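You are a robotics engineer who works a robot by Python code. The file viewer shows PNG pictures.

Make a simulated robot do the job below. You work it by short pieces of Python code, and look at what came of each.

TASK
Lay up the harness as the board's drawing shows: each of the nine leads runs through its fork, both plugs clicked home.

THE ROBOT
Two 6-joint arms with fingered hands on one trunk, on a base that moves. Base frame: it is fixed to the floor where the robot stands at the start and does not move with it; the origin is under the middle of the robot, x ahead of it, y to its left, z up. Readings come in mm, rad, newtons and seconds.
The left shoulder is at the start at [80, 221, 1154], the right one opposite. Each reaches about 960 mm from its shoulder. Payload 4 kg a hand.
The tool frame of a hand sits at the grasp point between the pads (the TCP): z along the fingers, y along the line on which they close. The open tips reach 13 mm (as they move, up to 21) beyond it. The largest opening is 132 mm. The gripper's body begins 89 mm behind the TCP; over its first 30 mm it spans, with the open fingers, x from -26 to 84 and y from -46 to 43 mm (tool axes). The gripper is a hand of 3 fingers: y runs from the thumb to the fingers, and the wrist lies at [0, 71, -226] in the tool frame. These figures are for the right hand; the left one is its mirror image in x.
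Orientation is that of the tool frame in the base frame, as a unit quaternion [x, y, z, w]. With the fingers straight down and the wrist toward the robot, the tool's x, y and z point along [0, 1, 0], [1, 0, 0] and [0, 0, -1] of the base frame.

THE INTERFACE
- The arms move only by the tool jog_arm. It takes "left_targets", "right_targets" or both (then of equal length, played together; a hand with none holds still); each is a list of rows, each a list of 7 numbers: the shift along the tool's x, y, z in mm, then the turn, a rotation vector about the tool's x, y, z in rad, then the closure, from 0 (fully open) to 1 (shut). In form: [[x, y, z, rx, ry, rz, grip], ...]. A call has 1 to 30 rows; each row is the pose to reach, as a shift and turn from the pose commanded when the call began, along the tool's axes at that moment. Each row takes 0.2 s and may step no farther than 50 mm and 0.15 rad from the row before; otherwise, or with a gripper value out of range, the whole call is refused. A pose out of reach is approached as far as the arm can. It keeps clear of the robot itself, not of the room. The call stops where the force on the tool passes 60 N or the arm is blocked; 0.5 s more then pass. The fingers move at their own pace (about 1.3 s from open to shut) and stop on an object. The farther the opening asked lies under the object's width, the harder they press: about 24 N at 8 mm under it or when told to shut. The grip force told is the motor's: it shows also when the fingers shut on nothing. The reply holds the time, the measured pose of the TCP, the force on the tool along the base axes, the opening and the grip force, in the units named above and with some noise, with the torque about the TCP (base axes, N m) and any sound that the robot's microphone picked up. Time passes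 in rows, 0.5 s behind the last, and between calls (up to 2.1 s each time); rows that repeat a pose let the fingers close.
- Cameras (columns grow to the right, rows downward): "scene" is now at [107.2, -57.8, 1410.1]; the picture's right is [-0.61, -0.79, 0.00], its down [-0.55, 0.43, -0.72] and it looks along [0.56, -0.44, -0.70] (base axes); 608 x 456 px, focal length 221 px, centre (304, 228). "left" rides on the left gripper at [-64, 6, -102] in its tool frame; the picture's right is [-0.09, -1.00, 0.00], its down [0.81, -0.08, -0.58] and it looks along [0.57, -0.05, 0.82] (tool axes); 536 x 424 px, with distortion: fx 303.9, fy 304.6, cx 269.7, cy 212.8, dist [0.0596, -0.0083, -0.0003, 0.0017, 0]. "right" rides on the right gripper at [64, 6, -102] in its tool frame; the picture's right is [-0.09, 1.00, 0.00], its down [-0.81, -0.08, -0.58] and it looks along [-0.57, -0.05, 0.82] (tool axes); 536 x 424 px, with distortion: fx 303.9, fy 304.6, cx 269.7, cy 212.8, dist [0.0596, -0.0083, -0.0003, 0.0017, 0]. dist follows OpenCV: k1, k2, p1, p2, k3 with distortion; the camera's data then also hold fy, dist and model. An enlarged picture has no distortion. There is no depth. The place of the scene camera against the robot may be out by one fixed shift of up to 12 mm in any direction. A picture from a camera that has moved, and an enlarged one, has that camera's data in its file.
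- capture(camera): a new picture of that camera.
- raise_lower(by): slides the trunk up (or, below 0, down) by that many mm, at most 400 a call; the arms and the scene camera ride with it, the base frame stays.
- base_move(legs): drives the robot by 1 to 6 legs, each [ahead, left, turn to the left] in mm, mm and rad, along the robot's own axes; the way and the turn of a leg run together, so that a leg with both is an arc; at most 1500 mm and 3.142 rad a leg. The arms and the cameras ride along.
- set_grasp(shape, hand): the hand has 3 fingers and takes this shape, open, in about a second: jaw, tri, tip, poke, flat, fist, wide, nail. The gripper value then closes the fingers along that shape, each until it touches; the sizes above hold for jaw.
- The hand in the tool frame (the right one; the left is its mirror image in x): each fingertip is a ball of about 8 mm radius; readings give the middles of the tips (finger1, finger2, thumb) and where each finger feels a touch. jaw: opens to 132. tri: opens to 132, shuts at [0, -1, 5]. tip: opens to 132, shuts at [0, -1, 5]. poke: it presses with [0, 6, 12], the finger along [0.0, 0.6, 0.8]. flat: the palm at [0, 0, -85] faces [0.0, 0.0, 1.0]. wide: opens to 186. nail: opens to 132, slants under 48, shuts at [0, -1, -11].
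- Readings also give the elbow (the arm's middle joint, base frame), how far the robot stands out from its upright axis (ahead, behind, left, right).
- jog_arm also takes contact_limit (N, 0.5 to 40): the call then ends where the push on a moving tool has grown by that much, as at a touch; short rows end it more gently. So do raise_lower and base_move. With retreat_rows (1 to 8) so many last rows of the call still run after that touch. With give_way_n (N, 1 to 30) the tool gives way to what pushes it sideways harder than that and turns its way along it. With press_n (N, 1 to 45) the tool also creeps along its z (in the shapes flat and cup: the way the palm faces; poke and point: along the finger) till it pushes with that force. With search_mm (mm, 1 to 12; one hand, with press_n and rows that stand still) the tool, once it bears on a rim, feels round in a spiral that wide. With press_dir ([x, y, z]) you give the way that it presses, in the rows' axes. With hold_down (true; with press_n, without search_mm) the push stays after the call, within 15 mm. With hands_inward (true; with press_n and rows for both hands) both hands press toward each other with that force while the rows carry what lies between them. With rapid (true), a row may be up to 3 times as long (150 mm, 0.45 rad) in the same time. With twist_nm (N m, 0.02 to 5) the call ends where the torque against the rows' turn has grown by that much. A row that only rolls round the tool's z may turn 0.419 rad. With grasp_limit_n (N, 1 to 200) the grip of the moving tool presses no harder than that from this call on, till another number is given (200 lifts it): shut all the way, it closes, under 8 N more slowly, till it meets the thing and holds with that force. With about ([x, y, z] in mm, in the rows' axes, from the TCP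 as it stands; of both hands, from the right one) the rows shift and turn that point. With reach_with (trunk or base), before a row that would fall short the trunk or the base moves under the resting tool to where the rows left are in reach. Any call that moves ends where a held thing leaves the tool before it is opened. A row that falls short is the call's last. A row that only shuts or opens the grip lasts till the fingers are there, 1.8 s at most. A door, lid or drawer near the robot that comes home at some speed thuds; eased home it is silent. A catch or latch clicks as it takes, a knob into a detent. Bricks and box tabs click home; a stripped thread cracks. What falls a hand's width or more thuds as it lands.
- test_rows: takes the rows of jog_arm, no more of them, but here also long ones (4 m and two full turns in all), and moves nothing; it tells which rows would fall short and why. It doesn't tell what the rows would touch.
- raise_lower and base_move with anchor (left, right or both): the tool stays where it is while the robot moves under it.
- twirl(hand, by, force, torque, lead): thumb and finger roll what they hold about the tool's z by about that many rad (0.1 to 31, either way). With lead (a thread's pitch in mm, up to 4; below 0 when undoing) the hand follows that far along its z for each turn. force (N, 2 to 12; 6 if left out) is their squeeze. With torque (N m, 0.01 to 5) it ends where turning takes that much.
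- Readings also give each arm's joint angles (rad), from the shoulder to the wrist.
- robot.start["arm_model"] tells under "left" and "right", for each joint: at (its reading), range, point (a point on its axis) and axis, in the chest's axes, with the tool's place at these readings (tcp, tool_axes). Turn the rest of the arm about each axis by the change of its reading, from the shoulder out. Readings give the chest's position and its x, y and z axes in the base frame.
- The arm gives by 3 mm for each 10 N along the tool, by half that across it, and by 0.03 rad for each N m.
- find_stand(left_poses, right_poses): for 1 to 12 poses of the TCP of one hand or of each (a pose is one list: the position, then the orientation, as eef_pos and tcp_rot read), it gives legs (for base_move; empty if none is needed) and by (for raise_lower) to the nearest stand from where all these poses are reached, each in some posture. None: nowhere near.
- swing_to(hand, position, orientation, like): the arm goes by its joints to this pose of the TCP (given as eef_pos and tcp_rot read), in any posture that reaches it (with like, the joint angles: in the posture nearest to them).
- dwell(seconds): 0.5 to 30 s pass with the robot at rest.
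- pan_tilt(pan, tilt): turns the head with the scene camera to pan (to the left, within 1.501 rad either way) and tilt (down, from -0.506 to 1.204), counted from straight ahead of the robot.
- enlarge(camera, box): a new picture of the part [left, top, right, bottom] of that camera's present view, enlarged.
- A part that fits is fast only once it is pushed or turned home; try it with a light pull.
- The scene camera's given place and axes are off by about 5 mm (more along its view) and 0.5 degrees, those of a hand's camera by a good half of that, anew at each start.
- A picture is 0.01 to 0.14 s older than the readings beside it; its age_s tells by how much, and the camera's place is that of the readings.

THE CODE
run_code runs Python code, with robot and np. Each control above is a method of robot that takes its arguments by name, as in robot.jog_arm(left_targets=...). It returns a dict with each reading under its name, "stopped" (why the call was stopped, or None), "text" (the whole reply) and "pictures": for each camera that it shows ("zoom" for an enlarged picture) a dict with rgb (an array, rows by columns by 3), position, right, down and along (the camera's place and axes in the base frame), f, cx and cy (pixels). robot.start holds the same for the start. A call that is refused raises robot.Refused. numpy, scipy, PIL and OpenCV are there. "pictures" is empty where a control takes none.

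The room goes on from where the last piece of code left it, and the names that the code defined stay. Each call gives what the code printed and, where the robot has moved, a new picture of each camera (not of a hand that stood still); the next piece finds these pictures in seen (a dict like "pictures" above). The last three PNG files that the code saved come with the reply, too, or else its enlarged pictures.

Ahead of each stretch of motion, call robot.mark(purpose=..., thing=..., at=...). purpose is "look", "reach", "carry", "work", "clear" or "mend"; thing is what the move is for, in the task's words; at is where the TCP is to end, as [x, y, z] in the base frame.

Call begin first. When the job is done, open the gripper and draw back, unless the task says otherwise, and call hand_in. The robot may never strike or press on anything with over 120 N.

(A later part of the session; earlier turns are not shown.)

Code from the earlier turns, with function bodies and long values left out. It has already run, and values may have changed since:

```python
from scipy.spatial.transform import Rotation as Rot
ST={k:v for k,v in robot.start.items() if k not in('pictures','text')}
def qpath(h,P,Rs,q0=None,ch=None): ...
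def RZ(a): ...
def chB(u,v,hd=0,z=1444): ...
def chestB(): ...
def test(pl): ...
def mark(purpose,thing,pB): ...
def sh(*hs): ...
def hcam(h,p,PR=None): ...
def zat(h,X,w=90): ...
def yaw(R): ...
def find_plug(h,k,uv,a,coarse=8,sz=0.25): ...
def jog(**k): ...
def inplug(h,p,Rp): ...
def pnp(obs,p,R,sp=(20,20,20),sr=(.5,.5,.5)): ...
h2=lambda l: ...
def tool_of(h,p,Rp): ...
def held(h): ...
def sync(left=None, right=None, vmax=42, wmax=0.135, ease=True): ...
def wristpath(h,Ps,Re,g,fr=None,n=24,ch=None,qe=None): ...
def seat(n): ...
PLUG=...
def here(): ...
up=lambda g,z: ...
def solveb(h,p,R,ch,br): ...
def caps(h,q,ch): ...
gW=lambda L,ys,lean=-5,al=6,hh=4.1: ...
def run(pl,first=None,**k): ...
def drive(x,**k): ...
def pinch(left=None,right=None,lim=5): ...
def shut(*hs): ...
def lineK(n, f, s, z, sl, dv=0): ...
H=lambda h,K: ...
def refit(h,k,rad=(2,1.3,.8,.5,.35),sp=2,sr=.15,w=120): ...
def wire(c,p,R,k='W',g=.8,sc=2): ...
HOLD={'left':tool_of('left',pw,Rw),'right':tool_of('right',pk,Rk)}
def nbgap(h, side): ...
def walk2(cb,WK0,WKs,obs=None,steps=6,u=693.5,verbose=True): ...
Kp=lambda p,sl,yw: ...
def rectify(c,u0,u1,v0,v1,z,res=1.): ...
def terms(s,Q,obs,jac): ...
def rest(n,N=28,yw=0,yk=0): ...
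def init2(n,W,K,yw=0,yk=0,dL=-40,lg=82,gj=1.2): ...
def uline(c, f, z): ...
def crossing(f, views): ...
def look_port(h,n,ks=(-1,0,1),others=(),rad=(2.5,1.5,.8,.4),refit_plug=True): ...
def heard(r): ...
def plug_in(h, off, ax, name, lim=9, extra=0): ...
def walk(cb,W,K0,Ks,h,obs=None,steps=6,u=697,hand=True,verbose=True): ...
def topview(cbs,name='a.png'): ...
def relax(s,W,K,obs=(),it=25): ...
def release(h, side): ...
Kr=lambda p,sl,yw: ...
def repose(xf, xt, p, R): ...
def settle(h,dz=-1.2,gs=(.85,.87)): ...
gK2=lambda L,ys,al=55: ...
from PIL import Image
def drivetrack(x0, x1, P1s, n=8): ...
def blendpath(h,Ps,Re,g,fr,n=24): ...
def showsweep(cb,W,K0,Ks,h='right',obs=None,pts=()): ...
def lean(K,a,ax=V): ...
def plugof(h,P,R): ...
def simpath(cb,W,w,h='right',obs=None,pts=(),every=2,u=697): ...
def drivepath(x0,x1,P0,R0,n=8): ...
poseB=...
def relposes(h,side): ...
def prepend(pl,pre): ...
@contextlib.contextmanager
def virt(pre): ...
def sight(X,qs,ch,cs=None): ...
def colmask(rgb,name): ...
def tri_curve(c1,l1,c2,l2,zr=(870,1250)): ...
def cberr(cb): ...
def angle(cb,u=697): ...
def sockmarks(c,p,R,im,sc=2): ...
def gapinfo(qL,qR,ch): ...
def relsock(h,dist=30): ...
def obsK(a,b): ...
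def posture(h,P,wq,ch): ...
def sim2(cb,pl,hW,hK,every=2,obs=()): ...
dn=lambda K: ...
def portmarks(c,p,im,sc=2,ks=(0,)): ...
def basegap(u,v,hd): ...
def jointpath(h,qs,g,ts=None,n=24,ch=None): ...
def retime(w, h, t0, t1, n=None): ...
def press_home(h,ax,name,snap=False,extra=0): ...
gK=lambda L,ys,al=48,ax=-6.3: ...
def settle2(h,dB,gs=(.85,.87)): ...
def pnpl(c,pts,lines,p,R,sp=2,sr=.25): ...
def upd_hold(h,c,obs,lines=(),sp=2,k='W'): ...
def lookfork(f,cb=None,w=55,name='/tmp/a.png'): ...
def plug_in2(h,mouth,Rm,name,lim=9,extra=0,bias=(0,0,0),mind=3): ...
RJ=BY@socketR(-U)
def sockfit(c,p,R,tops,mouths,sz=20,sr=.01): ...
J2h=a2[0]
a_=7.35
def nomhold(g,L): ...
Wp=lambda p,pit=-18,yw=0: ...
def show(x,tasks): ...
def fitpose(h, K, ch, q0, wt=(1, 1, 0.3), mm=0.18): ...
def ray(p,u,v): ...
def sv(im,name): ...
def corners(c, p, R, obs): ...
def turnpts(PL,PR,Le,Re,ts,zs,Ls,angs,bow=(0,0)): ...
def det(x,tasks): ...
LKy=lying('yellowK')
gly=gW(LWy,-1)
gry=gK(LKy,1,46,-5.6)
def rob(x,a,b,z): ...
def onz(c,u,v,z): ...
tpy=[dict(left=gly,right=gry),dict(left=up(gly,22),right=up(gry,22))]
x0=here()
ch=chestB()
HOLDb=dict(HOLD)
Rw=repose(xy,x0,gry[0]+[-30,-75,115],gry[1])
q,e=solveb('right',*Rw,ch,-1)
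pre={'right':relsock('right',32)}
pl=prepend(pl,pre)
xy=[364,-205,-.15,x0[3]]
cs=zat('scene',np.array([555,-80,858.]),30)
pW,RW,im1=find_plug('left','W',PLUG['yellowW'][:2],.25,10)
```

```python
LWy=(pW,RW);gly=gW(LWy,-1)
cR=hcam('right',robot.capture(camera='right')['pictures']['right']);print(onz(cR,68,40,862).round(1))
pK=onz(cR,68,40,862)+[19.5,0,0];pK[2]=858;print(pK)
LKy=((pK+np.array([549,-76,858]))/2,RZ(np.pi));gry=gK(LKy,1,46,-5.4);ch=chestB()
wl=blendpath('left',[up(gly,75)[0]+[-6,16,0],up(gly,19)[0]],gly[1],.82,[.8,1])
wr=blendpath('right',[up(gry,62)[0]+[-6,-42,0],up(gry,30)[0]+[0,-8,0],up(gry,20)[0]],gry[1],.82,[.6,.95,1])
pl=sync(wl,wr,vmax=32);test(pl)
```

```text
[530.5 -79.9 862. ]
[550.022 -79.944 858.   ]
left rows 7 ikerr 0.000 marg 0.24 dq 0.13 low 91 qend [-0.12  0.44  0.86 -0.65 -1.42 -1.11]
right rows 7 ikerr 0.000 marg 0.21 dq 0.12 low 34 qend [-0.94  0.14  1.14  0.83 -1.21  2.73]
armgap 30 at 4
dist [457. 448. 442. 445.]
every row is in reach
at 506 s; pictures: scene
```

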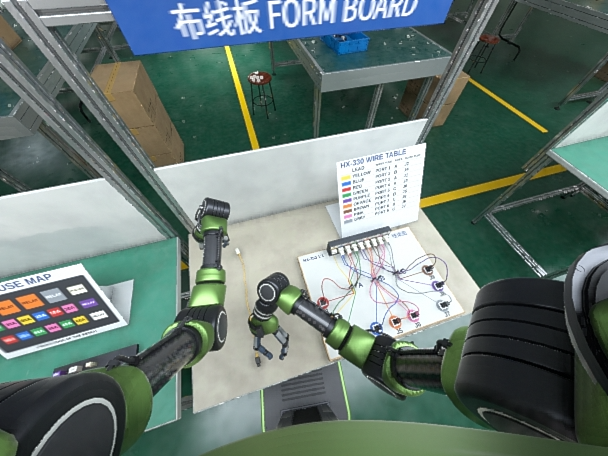

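```python
mark('reach','yellow lead, both plugs',gly[0]);r=run(pl);sh()
pW,RW,im1=find_plug('left','W',LWy[0][:2],np.radians(yaw(LWy[1])),4);sv(im1,'/tmp/a.png')
cK=zat('right',LKy[0],110);Image.fromarray(wire(cK,*LKy,'K',.55)).save('/tmp/b.png')
```

```text
['stops so far: 2']
t 508.0 left [998.8 -73.  884.9] F [-0.  -0.3 -0.6] w 22.2 gf 0.0 tips [[-12.9, 19.5, 6.0], [12.0, 20.4, 6.5], [-0.3, -21.5, 3.4]] []
t 508.0 right [553.7 -78.6 888.1] F [-0.5 -0.3 -0.7] w 24.5 gf 0.0 tips [[11.4, 20.0, 5.5], [-12.4, 19.1, 5.6], [0.0, -20.4, 4.0]] []
left W [1007.6  -71.2  857.9] yaw 12.3 res 0.04
at 508 s; pictures: scene, right, left, a.png, b.png
```

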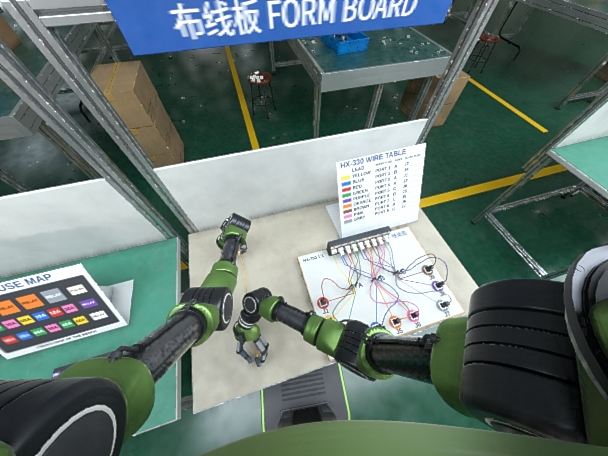

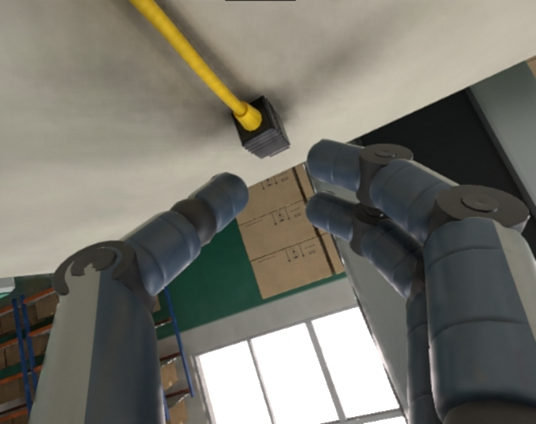

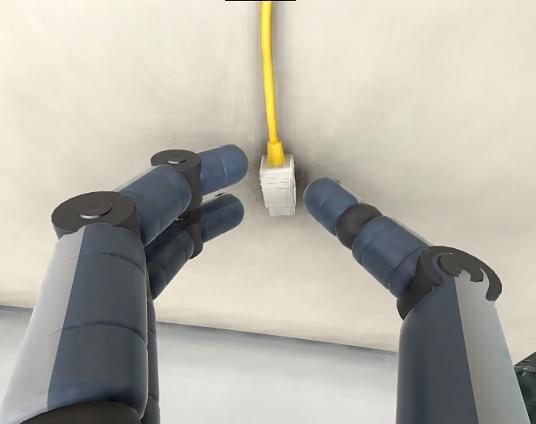

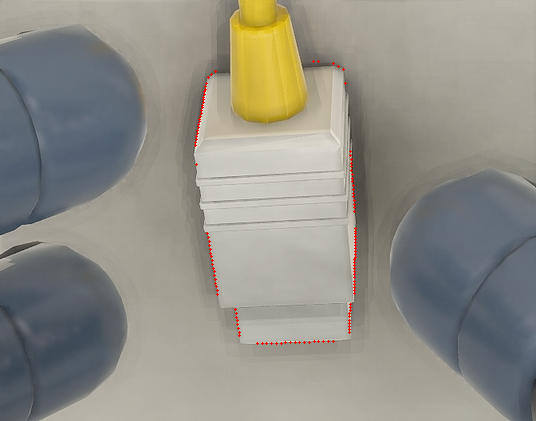

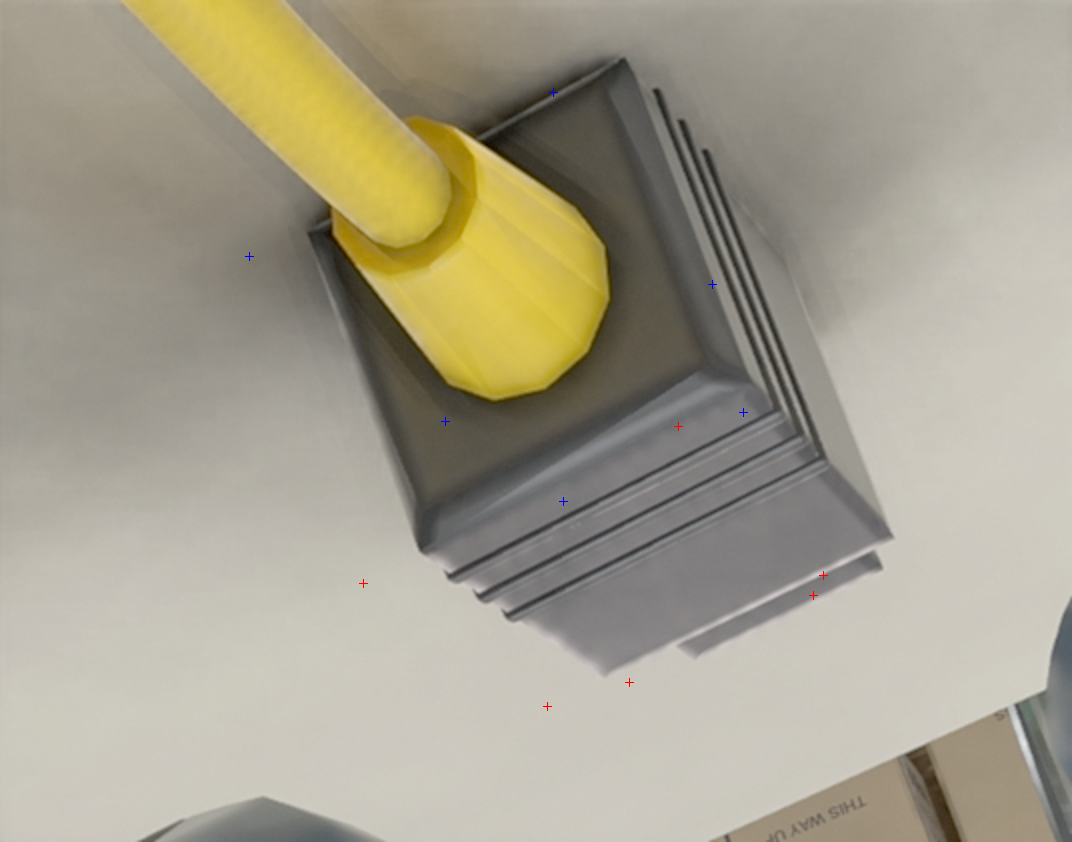

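```python
pts=[((-9.6,a_,-a_),(624,57)),((-9.6,-a_,-a_),(307,232)),((-9.6,-a_,a_),(418,548)),((-9.6,a_,a_),(757,382)),((11,-a_,a_),(604,677)),((11,a_,a_),(894,538)),((19.3,4.9,5.1),(884,569)),((19.3,-4.9,5.1),(696,659))]
p2_,R2=pnp([(cK,h2(pts))],*LKy,(20,20,1),(.02,.02,.5));print(p2_.round(1),yaw(R2))
LKy=(p2_,RZ(np.radians(yaw(R2))));LWy=(pW,RW)
gly=gW(LWy,-1);gry=gK(LKy,1,46,-5.4);print(gly[0].round(1),gry[0].round(1))
det(here(),[dict(left=gly,right=gry)])
r=pinch(left=up(gly,.4),right=up(gry,.8))
for h,g,L in(('left',gly,LWy),('right',gry,LKy)): print(h,(g[0]-poseB(h)[0]).round(1));inplug(h,*L)
cW=zat('left',LWy[0],110);cK=zat('right',LKy[0],110)
Image.fromarray(wire(cW,*LWy,'W',1.2)).save('/tmp/a.png');Image.fromarray(wire(cK,*LKy,'K',.55)).save('/tmp/b.png')
```

```text
pnp rms mm 0.11
[552.2 -81.8 859.4] -179.27598800508494
[998.5 -71.9 865.8] [556.8 -79.9 869.5]
   left [-0.12  0.47  0.74 -0.66 -1.35 -1.07] e 0.0000 m 0.29 low 84   right [-0.93  0.17  1.04  0.85 -1.18  2.66] e 0.0000 m 0.34 low 27  gap (45, 1, 3)
['stops so far: 2']
t 509.2 left [997.9 -71.7 867.1] F [-0.9  0.6 -0.1] w 22.2 gf 0.1 tips [[-12.9, 19.5, 6.0], [12.0, 20.4, 6.5], [-0.3, -21.5, 3.4]] [('left_touch', [None, None, [-5.6, -22.6, 14.6]])]
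t 509.2 right [556.4 -78.1 870.6] F [-0.5  0.3  0.2] w 24.5 gf 0.1 tips [[11.4, 20.0, 5.5], [-12.4, 19.1, 5.6], [0.0, -20.4, 4.0]] []
left [ 0.6 -0.2 -1.3]
left tips [[-25.9, -15.1, 2.8], [-1.9, -21.5, 5.4], [-4.7, 22.2, 4.5]] touch [None, None, [-8.4, 23.5, -7.3]]
right [ 0.3 -1.8 -1.1]
right tips [[-2.6, 19.3, 5.2], [12.6, 9.6, 20.7], [-6.7, -22.5, 2.8]] touch []
at 509 s; pictures: scene, right, left, a.png, b.png
```

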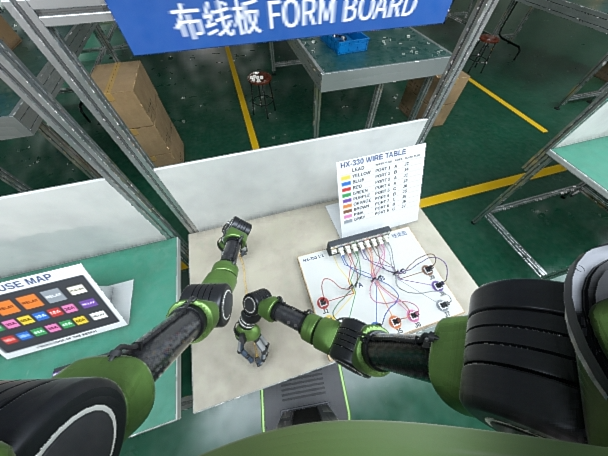

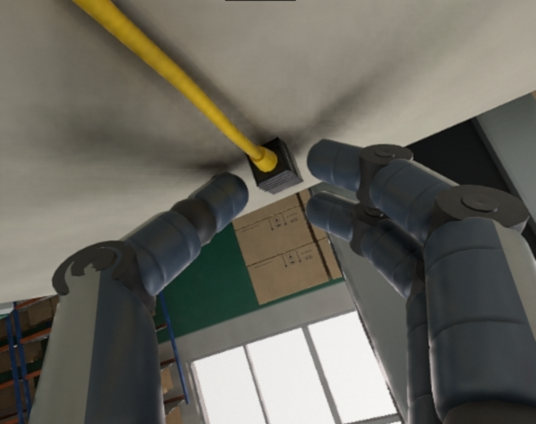

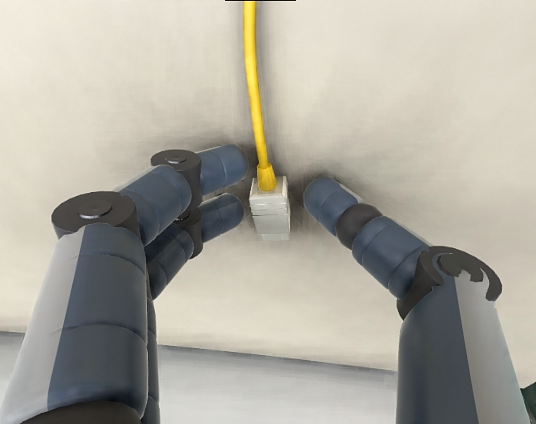

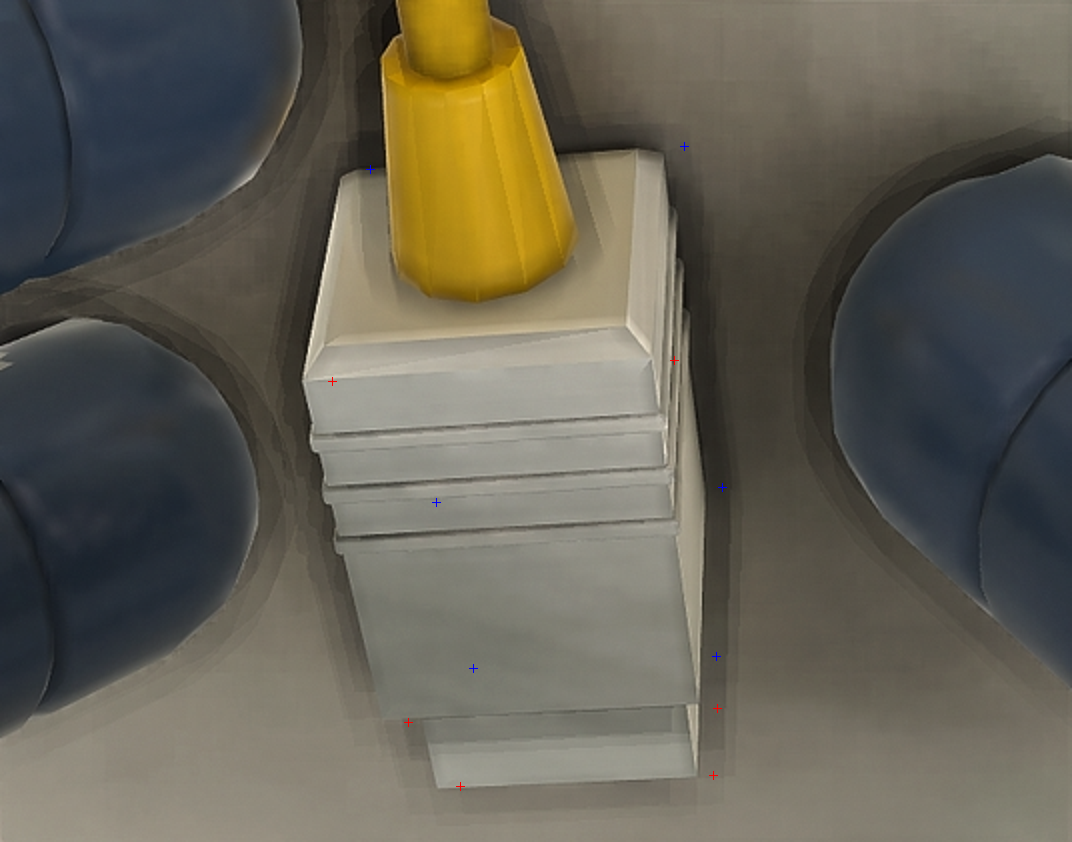

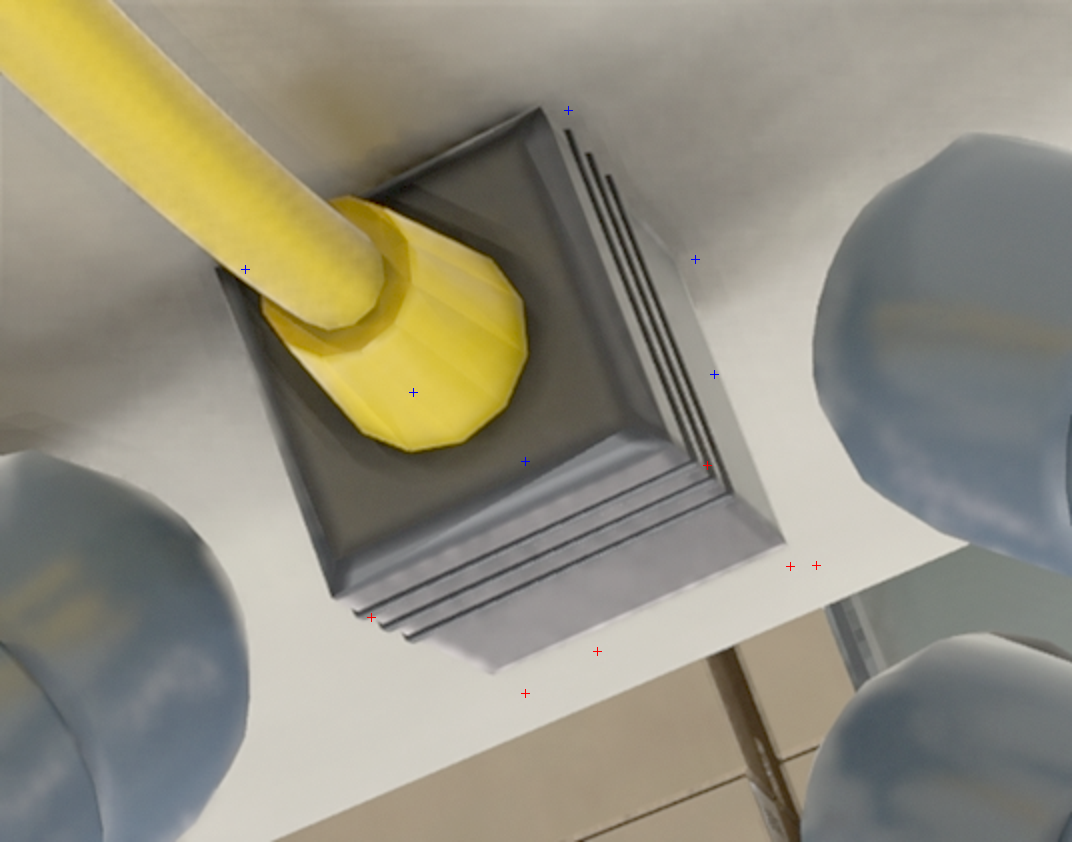

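```python
oW=corners(cW,*LWy,[((-9.6,7.3,7.8),(304,380)),((-9.6,7.3,7.8),(654,358)),((11,7.3,7.8),(384,719)),((11,7.3,7.8),(699,704)),((19.3,6.3,4.2),(437,788)),((19.3,6.3,4.2),(698,776)),((-9.6,7.3,-7.8),(341,176)),((-9.6,7.3,-7.8),(664,154))])
pW,RW=pnp([(cW,h2(oW))],*LWy,(3,3,3),(.02,.02,.1));print(pW.round(1),yaw(RW))
oK=corners(cK,*LKy,[((-9.6,a_,-a_),(541,106)),((-9.6,a_,-a_),(215,268)),((-9.6,a_,a_),(331,596)),((-9.6,a_,a_),(670,443)),((11,a_,a_),(494,674)),((11,a_,a_),(786,543))])
pK,RK=pnp([(cK,h2(oK))],*LKy,(3,3,3),(.02,.02,.1));print(pK.round(1),yaw(RK))
LWy=(pW,RZ(np.radians(yaw(RW))));LKy=(pK,RZ(np.radians(yaw(RK))));gly=gW(LWy,-1);gry=gK(LKy,1,46,-5.4)
dB={}
for h,g,L in(('left',gly,LWy),('right',gry,LKy)): dB[h]=g[0]-poseB(h)[0];print(h,dB[h].round(1),np.degrees(Rot.from_matrix(g[1]@poseB(h)[1].T).as_rotvec()).round(1));inplug(h,*L)
if max(np.abs(dB['left']).max(),np.abs(dB['right']).max())<3:
    r=jog(left_targets=settle2('left',dB['left']+[0,0,-.9]),right_targets=settle2('right',dB['right']+[0,0,-.1],(.86,.88)));sh()
    for h,L in(('left',LWy),('right',LKy)): HOLD[h]=tool_of(h,*L);inplug(h,*L)
    cW=zat('left',LWy[0],115);cK=zat('right',LKy[0],110)
    Image.fromarray(wire(cW,*LWy,'W',1.2)).save('/tmp/a.png');Image.fromarray(wire(cK,*LKy,'K',.55)).save('/tmp/b.png')
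```

```text
pnp rms mm 0.17
[1008.2  -72.2  857.5] 12.475659882328491
pnp rms mm 0.03
[552.4 -80.8 858.5] -178.91201240127452
left [ 1.2 -1.3 -1.8] [-0.2  0.1  0.3]
left tips [[-26.3, -13.9, 3.2], [-2.4, -20.3, 5.8], [-5.0, 23.4, 5.0]] touch [None, None, [-8.7, 24.7, -6.8]]
right [ 0.6 -0.8 -2.1] [0.2 0.  0.1]
right tips [[-2.2, 20.3, 6.2], [12.9, 10.5, 21.7], [-6.6, -21.4, 3.8]] touch []
['stops so far: 2']
t 511.0 left [999.3 -73.7 863.9] F [-0.5 -1.   1.7] w 13.3 gf 21.9 tips [[-12.2, 11.9, 3.9], [12.2, 14.5, 4.6], [-0.5, -11.1, 2.4]] [('left_touch', [[-11.3, 7.6, 6.4], [11.1, 8.3, 4.3], [1.2, -4.6, 3.3]])]
t 511.0 right [556.6 -79.2 868.8] F [0.3 0.1 3.3] w 12.4 gf 24.0 tips [[11.6, 14.4, 4.1], [-12.2, 4.9, 1.2], [-0.1, -8.1, 1.4]] [('right_touch', [[9.4, 11.2, 4.0], [-6.6, 3.1, 9.4], [1.3, -3.0, 1.9]])]
left tips [[-23.1, -8.7, 1.8], [-0.0, -16.7, 4.2], [-6.7, 11.2, 3.3]] touch [[-21.0, -5.0, -0.9], [0.3, -10.4, 4.0], [-6.5, 4.4, 3.0]]
right tips [[-4.9, 16.2, 3.7], [5.8, -1.6, 18.9], [-5.2, -9.1, 7.2]] touch [[-4.4, 12.4, 4.3], [7.7, -1.2, 9.0], [-4.4, -3.8, 7.3]]
at 511 s; pictures: scene, right, left, a.png, b.png
```

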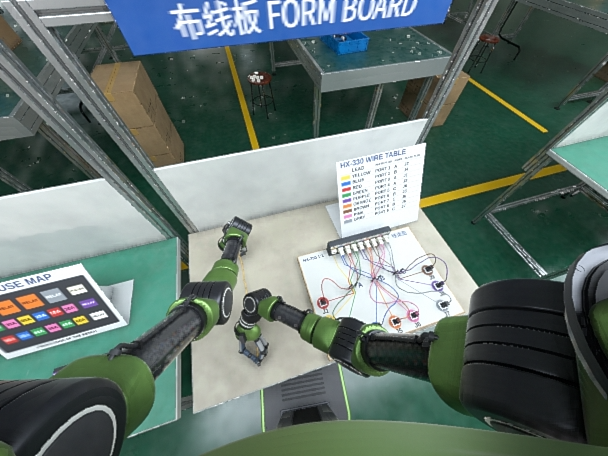

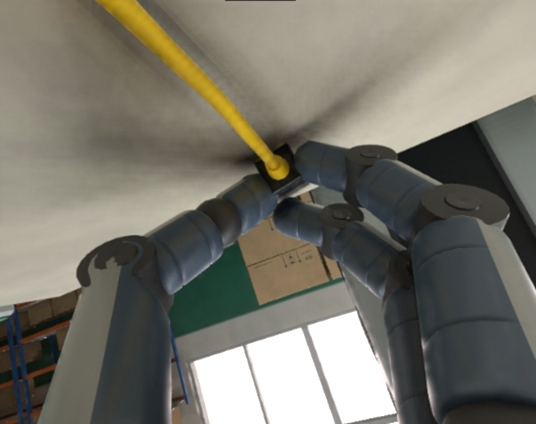

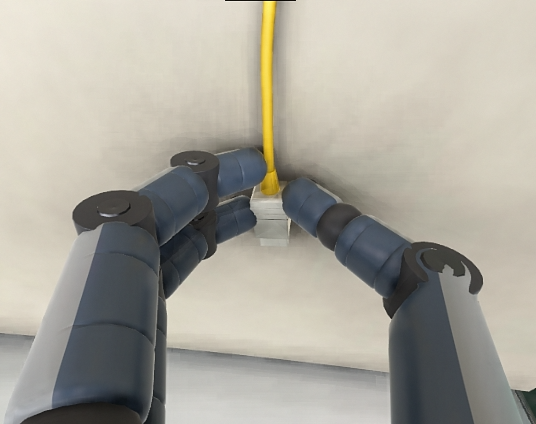

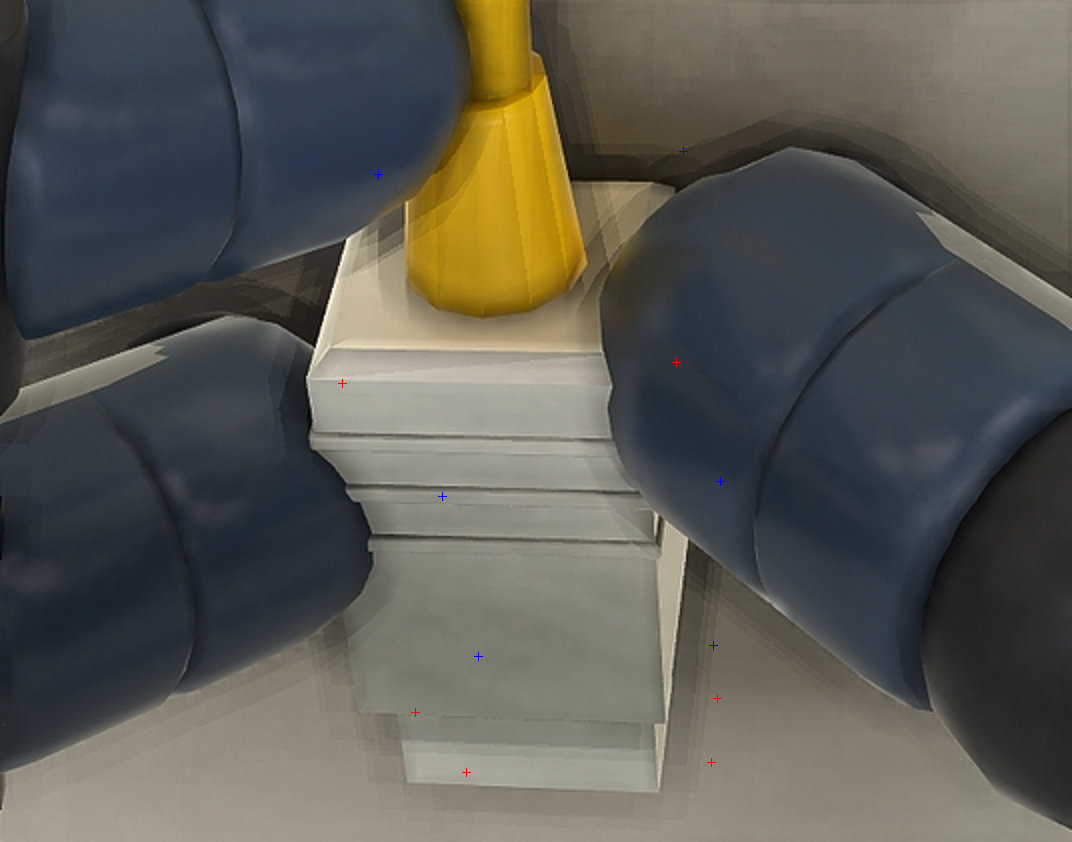

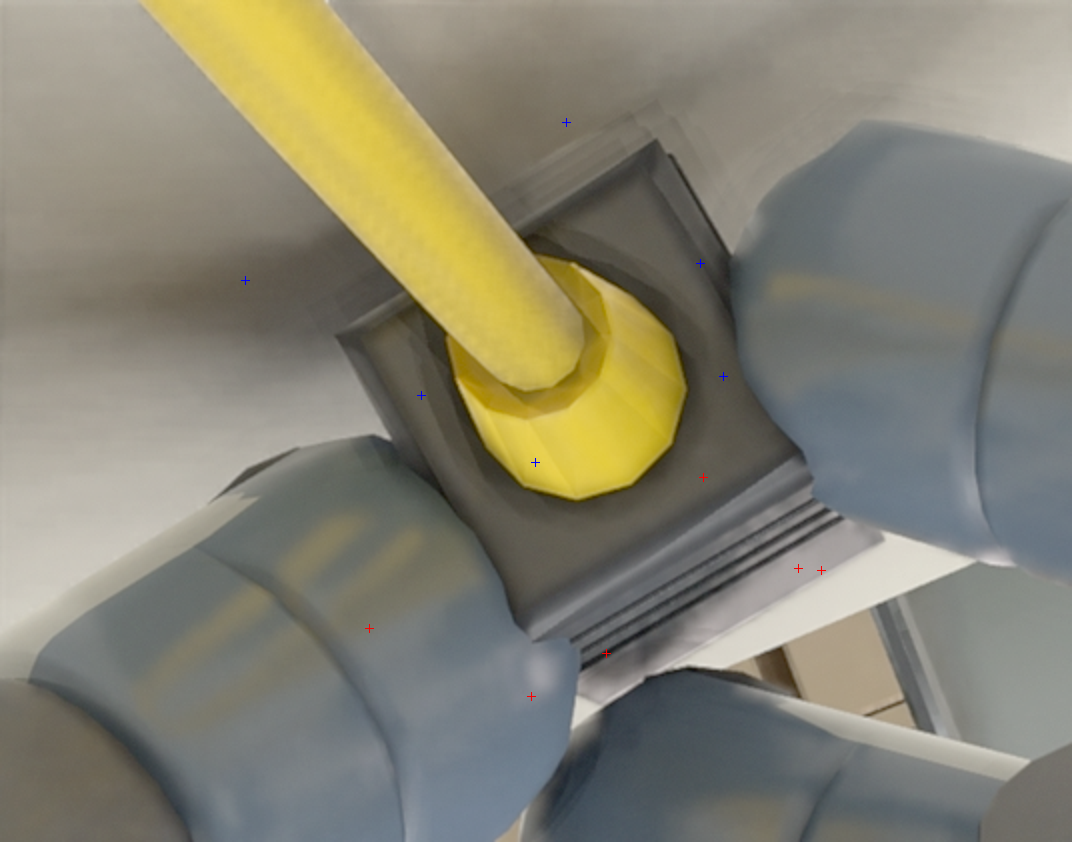

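```python
oW=[((-9.6,-7.3,7.8),(307,377)),((11,-7.3,7.8),(359,711)),((11,7.3,7.8),(666,723)),((19.3,-6.3,4.2),(408,781)),((19.3,6.3,4.2),(660,792)),((-9.6,7.3,-7.8),(677,187)),((-11,-6.1,6.6),(330,348))]
im=upd_hold('left',cW,oW,sp=4,k='W')
oK=[((-9.6,a_,-a_),(657,139)),((-9.6,-a_,-a_),(336,336)),((11,a_,a_),(886,537)),((11,-a_,a_),(603,705))]
im=upd_hold('right',cK,oK,lines=[((-9.6,-a_,a_),(-9.6,a_,a_),[(556,632),(812,482)]),((-9.6,-a_,-a_),(-9.6,-a_,a_),[(390,438)])],sp=4,k='K')
x0=here();ch=chestB();xl=[250,-255,-.70,x0[3]];cl_=chB(*xl);print(basegap(*xl[:3]))
A1=fitpose('left',Wp([808,-500,1095],-22),cl_,[-.3,.3,1.4,-.8,-1.8,-.8],wt=(.6,1,.3));B1=fitpose('right',Kp([455,-480,1100],44,-4),cl_,[-.7,-.3,2.3,.3,-1.7,2.3]);print(gapinfo(A1[0],B1[0],cl_))
for Hl in (HOLD['left'],HOLDb['left']):
    hl=HOLD['left'];HOLD['left']=Hl;a=fitpose('left',seat(1),cl_,[-.3,.3,1.4,-.5,-1.8,-.8],wt=(5,5,5));HOLD['left']=hl
for Hr in (HOLD['right'],HOLDb['right']):
    hl=HOLD['right'];HOLD['right']=Hr;b=fitpose('right',(J2h+[0,0,11],RJ),cl_,[-.9,-.1,1.5,1,-.4,1.2],wt=(5,5,5));HOLD['right']=hl
Le=repose(xl,x0,*A1[1]);Re=repose(xl,x0,*B1[1]);print(Le[0].round(),Re[0].round())
print(drivetrack(x0,xl,[A1[1][0],B1[1][0],(A1[1][0]+B1[1][0])/2]))
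PL,PR=poseB('left')[0],poseB('right')[0]
wl=wristpath('left',[PL+[-10,2,32],PL*.5+Le[0]*.5+[0,0,5],Le[0]],Le[1],1,[.05,.5,1],qe=A1[0],n=30)
wr=wristpath('right',[PR+[6,-12,30],PR*.5+Re[0]*.5+[0,-10,-8],Re[0]],Re[1],1,[.05,.5,1],qe=B1[0],n=30)
pl=sync(wl,wr,vmax=36);print(np.c_[pl['left'][0],pl['right'][0]].round())
cb=init2('yellow',held('left'),held('right'),dL=-42,lg=80);cbe=sim2(cb,pl,'left','right');test(pl)
```

```text
rms 0.19
left [ 1.  -1.6 -0.1] [ 4.6 -1.  -2.7]
left tips [[-23.7, -8.1, 2.9], [-0.3, -14.7, 5.5], [-8.3, 12.6, 2.6]] touch [[-21.9, -4.4, -0.1], [-0.2, -8.5, 4.8], [-7.7, 5.9, 2.8]]
rms 0.04
right [-0.1  3.2  2.1] [-7.9  5.3 -5.2]
right tips [[-6.1, 12.2, 2.8], [4.9, -6.6, 16.6], [-4.3, -13.2, 2.9]] touch [[-5.3, 8.4, 3.0], [7.6, -4.6, 7.0], [-4.0, -8.0, 3.8]]
137.09693252355856
left [-0.3   0.09  1.88 -0.71 -1.83 -0.86] m 0.18 [ 808. -500. 1095.] nose [ 0.91 -0.01  0.41] top [-0.4   0.23  0.89]
right [-0.69 -0.2   2.34  0.35 -1.83  2.31] m 0.18 [ 455. -480. 1100.] nose [-0.67  0.06 -0.74] top [-0.72  0.2   0.67]
(67, 2, 4)
left [-0.13  0.44  0.93 -0.5  -1.64 -0.85] m 0.36 [ 847. -491.  899.] nose [ 1.   -0.01 -0.  ] top [0. 0. 1.]
left [ 0.03  0.51  0.83 -0.21 -1.6  -1.12] m 0.38 [ 847. -491.  899.] nose [ 1.   -0.01  0.  ] top [ 0. -0.  1.]
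right [-1.01 -0.24  1.54  0.67 -0.33  1.59] m 0.69 [ 596. -373.  896.] nose [ 0.  0. -1.] top [-1.    0.01  0.  ]
right [-0.95 -0.28  1.5   1.42 -0.32  0.85] m 0.69 [ 596. -373.  896.] nose [-0.  0. -1.] top [-1.    0.01  0.  ]
[ 959. -120. 1096.] [ 655. -280. 1107.]
[[ 959. -120.  655. -280.  807. -200.   57.]
 [ 951. -171.  637. -309.  794. -240.   73.]
 [ 939. -221.  616. -337.  777. -279.   89.]
 [ 923. -269.  593. -363.  758. -316.  104.]
 [ 905. -317.  569. -388.  737. -353.  114.]
 [ 883. -363.  543. -411.  713. -387.  119.]
 [ 857. -408.  515. -432.  686. -420.  124.]
 [ 829. -451.  486. -452.  658. -451.  130.]
 [ 798. -492.  456. -469.  627. -480.  136.]]
left rows 12 ikerr 0.000 marg 0.18 dq 0.28 low 74 qend [-0.3   0.1   1.88 -0.71 -1.83 -0.86]
right rows 12 ikerr 0.000 marg 0.18 dq 0.23 low 23 qend [-0.69 -0.2   2.34  0.35 -1.83  2.31]
armgap 4 at 2
dist [439. 418. 397. 378. 360. 346.]
[[ 996.  -72.  870.  557.  -81.  874.]
 [ 989.  -72.  896.  563.  -91.  899.]
 [ 987.  -75.  914.  570. -107.  915.]
 [ 985.  -82.  936.  581. -133.  934.]
 [ 983.  -89.  957.  592. -159.  953.]
 [ 980.  -95.  979.  603. -183.  974.]
 [ 977. -101. 1002.  614. -205.  998.]
 [ 973. -106. 1025.  624. -225. 1023.]
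 [ 969. -111. 1048.  634. -244. 1049.]
 [ 965. -116. 1071.  645. -262. 1077.]
 [ 961. -119. 1088.  652. -274. 1097.]
 [ 959. -120. 1096.  655. -280. 1107.]]
1 low [810. -91. 852.] T 171 at697 [-95. 863.]
3 low [ 802. -111.  860.] T 254 at697 [-124.  897.]
5 low [ 811. -141.  886.] T 238 at697 [-169.  950.]
7 low [ 829. -161.  924.] T 239 at697 [-207. 1018.]
9 low [ 829. -182.  967.] T 243 at697 [-244. 1086.]
11 low [ 828. -193.  993.] T 246 at697 [-264. 1122.]
every row is in reach
at 511 s; pictures: scene
```

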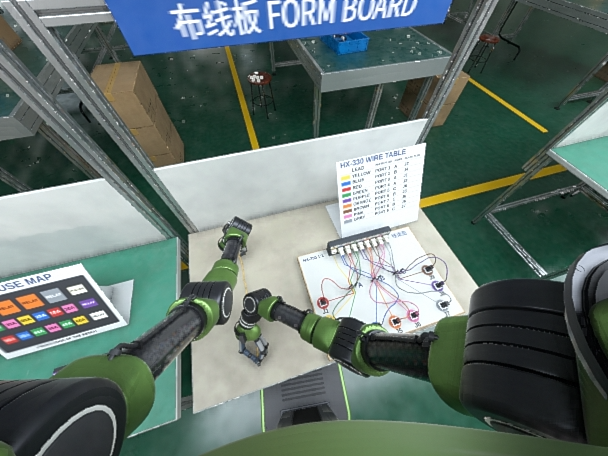

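```python
for dl,dr,fr in (([-8,12,28],[5,-32,24],.15),([-8,18,26],[4,-42,24],.2),([-8,22,24],[6,-50,26],.25)):
    wl=wristpath('left',[PL+dl,PL*.5+Le[0]*.5+[0,22,0],Le[0]],Le[1],1,[.05,.5,1],qe=A1[0],n=30)
    wr=wristpath('right',[PR+dr,PR*.5+Re[0]*.5+[0,-25,-8],Re[0]],Re[1],1,[fr,.62,1],qe=B1[0],n=30)
    pl=sync(wl,wr,vmax=34)
print(np.c_[pl['left'][0],pl['right'][0]].round());cbe=sim2(cb,pl,'left','right',every=3);test(pl)
```

```text
left rows 12 ikerr 0.000 marg 0.18 dq 0.25 low 74 qend [-0.3   0.1   1.88 -0.71 -1.83 -0.86]
right rows 12 ikerr 0.000 marg 0.18 dq 0.24 low 22 qend [-0.69 -0.2   2.34  0.35 -1.83  2.31]
armgap 14 at 2
dist [440. 426. 407. 389. 369. 348.]
left rows 12 ikerr 0.000 marg 0.18 dq 0.23 low 72 qend [-0.3   0.1   1.88 -0.71 -1.83 -0.86]
right rows 12 ikerr 0.000 marg 0.18 dq 0.21 low 21 qend [-0.69 -0.2   2.34  0.35 -1.83  2.31]
armgap 18 at 3
dist [441. 430. 409. 388. 367. 348.]
left rows 12 ikerr 0.000 marg 0.18 dq 0.20 low 71 qend [-0.3   0.1   1.88 -0.71 -1.83 -0.86]
right rows 12 ikerr 0.000 marg 0.18 dq 0.19 low 21 qend [-0.69 -0.2   2.34  0.35 -1.83  2.31]
armgap 20 at 3
dist [441. 432. 410. 388. 366. 347.]
[[ 998.  -63.  866.  557.  -90.  871.]
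 [ 993.  -53.  880.  560. -116.  886.]
 [ 990.  -53.  898.  566. -141.  904.]
 [ 986.  -58.  922.  578. -162.  926.]
 [ 984.  -65.  947.  590. -181.  949.]
 [ 980.  -73.  973.  603. -199.  973.]
 [ 977.  -81.  998.  614. -217.  998.]
 [ 973.  -89. 1022.  624. -234. 1024.]
 [ 969.  -99. 1046.  635. -249. 1050.]
 [ 964. -109. 1070.  645. -264. 1077.]
 [ 961. -117. 1088.  652. -275. 1098.]
 [ 959. -120. 1096.  655. -280. 1107.]]
2 low [812. -95. 859.] T 437 at697 [-119.  876.]
5 low [ 823. -130.  892.] T 249 at697 [-173.  951.]
8 low [ 828. -166.  948.] T 244 at697 [-227. 1053.]
11 low [ 828. -193.  993.] T 246 at697 [-264. 1122.]
every row is in reach
at 511 s; pictures: scene
```

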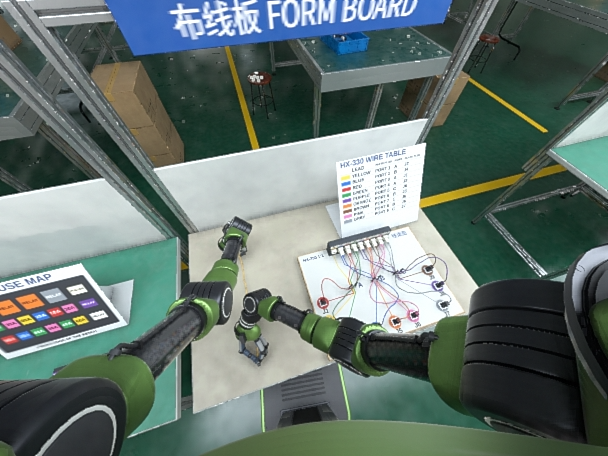

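```python
wl=wristpath('left',[PL+[-1,2,10],PL+[-1,8,24],PL+[-8,8,70],PL*.3+Le[0]*.7+[0,8,0],Le[0]],Le[1],1,[.0,.05,.25,.68,1],qe=A1[0],n=40)
wr=wristpath('right',[PR+[3,-6,11],PR+[14,-52,30],PR+[38,-110,72],PR*.3+Re[0]*.7+[0,-24,-6],Re[0]],Re[1],1,[.02,.2,.5,.8,1],qe=B1[0],n=40)
pl=sync(wl,wr,vmax=32)
print(np.c_[pl['left'][0],pl['right'][0]].round());cbe=sim2(cb,pl,'left','right',every=2);test(pl)
```

```text
left rows 13 ikerr 0.000 marg 0.18 dq 0.12 low 75 qend [-0.3   0.1   1.88 -0.71 -1.83 -0.86]
right rows 13 ikerr 0.000 marg 0.18 dq 0.16 low 24 qend [-0.69 -0.2   2.34  0.35 -1.83  2.31]
armgap 24 at 1
dist [441. 433. 419. 400. 376. 355. 344.]
[[ 998.  -73.  870.  558.  -82.  875.]
 [ 998.  -68.  880.  564. -103.  888.]
 [ 998.  -66.  888.  570. -131.  899.]
 [ 997.  -66.  903.  580. -156.  913.]
 [ 993.  -66.  923.  590. -179.  931.]
 [ 989.  -67.  946.  599. -198.  952.]
 [ 983.  -76.  971.  608. -214.  976.]
 [ 977.  -87.  998.  616. -229. 1001.]
 [ 972.  -97. 1024.  625. -242. 1027.]
 [ 967. -105. 1048.  634. -255. 1053.]
 [ 963. -113. 1072.  644. -268. 1078.]
 [ 961. -118. 1089.  652. -276. 1098.]
 [ 959. -120. 1096.  655. -280. 1107.]]
1 low [815. -90. 852.] T 395 at697 [-100.  862.]
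3 low [ 821. -109.  857.] T 354 at697 [-137.  885.]
5 low [ 825. -126.  880.] T 272 at697 [-173.  929.]
7 low [ 826. -150.  912.] T 245 at697 [-204.  989.]
9 low [ 827. -172.  950.] T 243 at697 [-233. 1055.]
11 low [ 828. -190.  986.] T 246 at697 [-260. 1111.]
every row is in reach
at 511 s; pictures: scene
```

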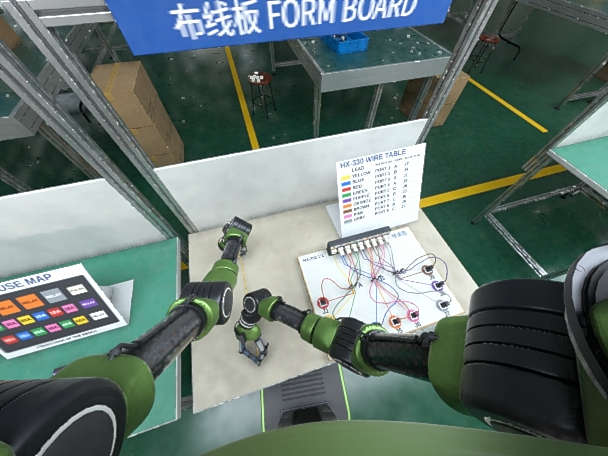

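```python
mark('carry','yellow lead',pl['left'][0][-1]);r=run(pl);sh()
if not r['stopped'] and ST['left_grip_width']>10 and ST['right_grip_width']>5:
    mark('carry','yellow lead, over fork A',A1[1][0]);drive(xl);sh()
cW=zat('left',held('left')[0]+held('left')[1][:,0]*4,130);cK=zat('right',held('right')[0],110)
Image.fromarray(wire(cW,*held('left'),'W',1.4)).save('/tmp/b.png');Image.fromarray(wire(cK,*held('right'),'K',.55)).save('/tmp/c.png')
cb=init2('yellow',held('left'),held('right'),dL=-42,lg=80);print(held('left')[0].round(),held('right')[0].round(),cb.at(697))
cF=lookfork('A',cb,130)
```

```text
['stops so far: 2']
t 514.2 left [ 958.9 -122.6 1095.6] F [-0.  -0.6  0.2] w 12.6 gf 23.7 tips [[-12.2, 11.9, 3.9], [12.2, 14.5, 4.6], [-0.5, -11.1, 2.4]] [('left_touch', [[-9.6, 7.2, 6.6], [10.9, 8.4, 4.0], [0.8, -5.7, 2.6]])]
t 514.2 right [ 653.5 -282.  1105.5] F [-0.2 -0.4 -0.8] w 9.3 gf 24.0 tips [[12.5, 15.0, 4.9], [-12.5, 0.3, 0.8], [-0.1, -8.1, 1.4]] [('right_touch', [[9.4, 10.9, 4.4], None, [1.1, -2.6, 1.9]])]
drive None [ 251.26 -253.57   -0.7  1565.3 ]
t 516.7 left [ 796.2 -497.  1096.1] F [-0.  -0.3 -0.1] w 12.4 gf 24.1 tips [[-12.2, 11.9, 3.9], [12.2, 14.5, 4.6], [0.6, -10.5, 2.4]] [('left_touch', [[-10.2, 7.1, 6.2], [11.6, 8.7, 3.3], [0.9, -4.1, 2.7]])]
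t 516.7 right [ 451.6 -472.1 1104.5] F [ 0.5  0.8 -0.5] w 7.4 gf 24.2 tips [[12.0, 13.8, 4.8], [-12.3, -0.2, 0.1], [-0.7, -8.8, 3.3]] [('right_touch', [[9.4, 9.8, 4.5], None, [2.2, -3.3, 3.0]])]
[ 808. -501. 1095.] [ 453. -479. 1097.] [ 697.    -495.339 1005.402]
at 517 s; pictures: scene, right, left, b.png, c.png, a.png
```

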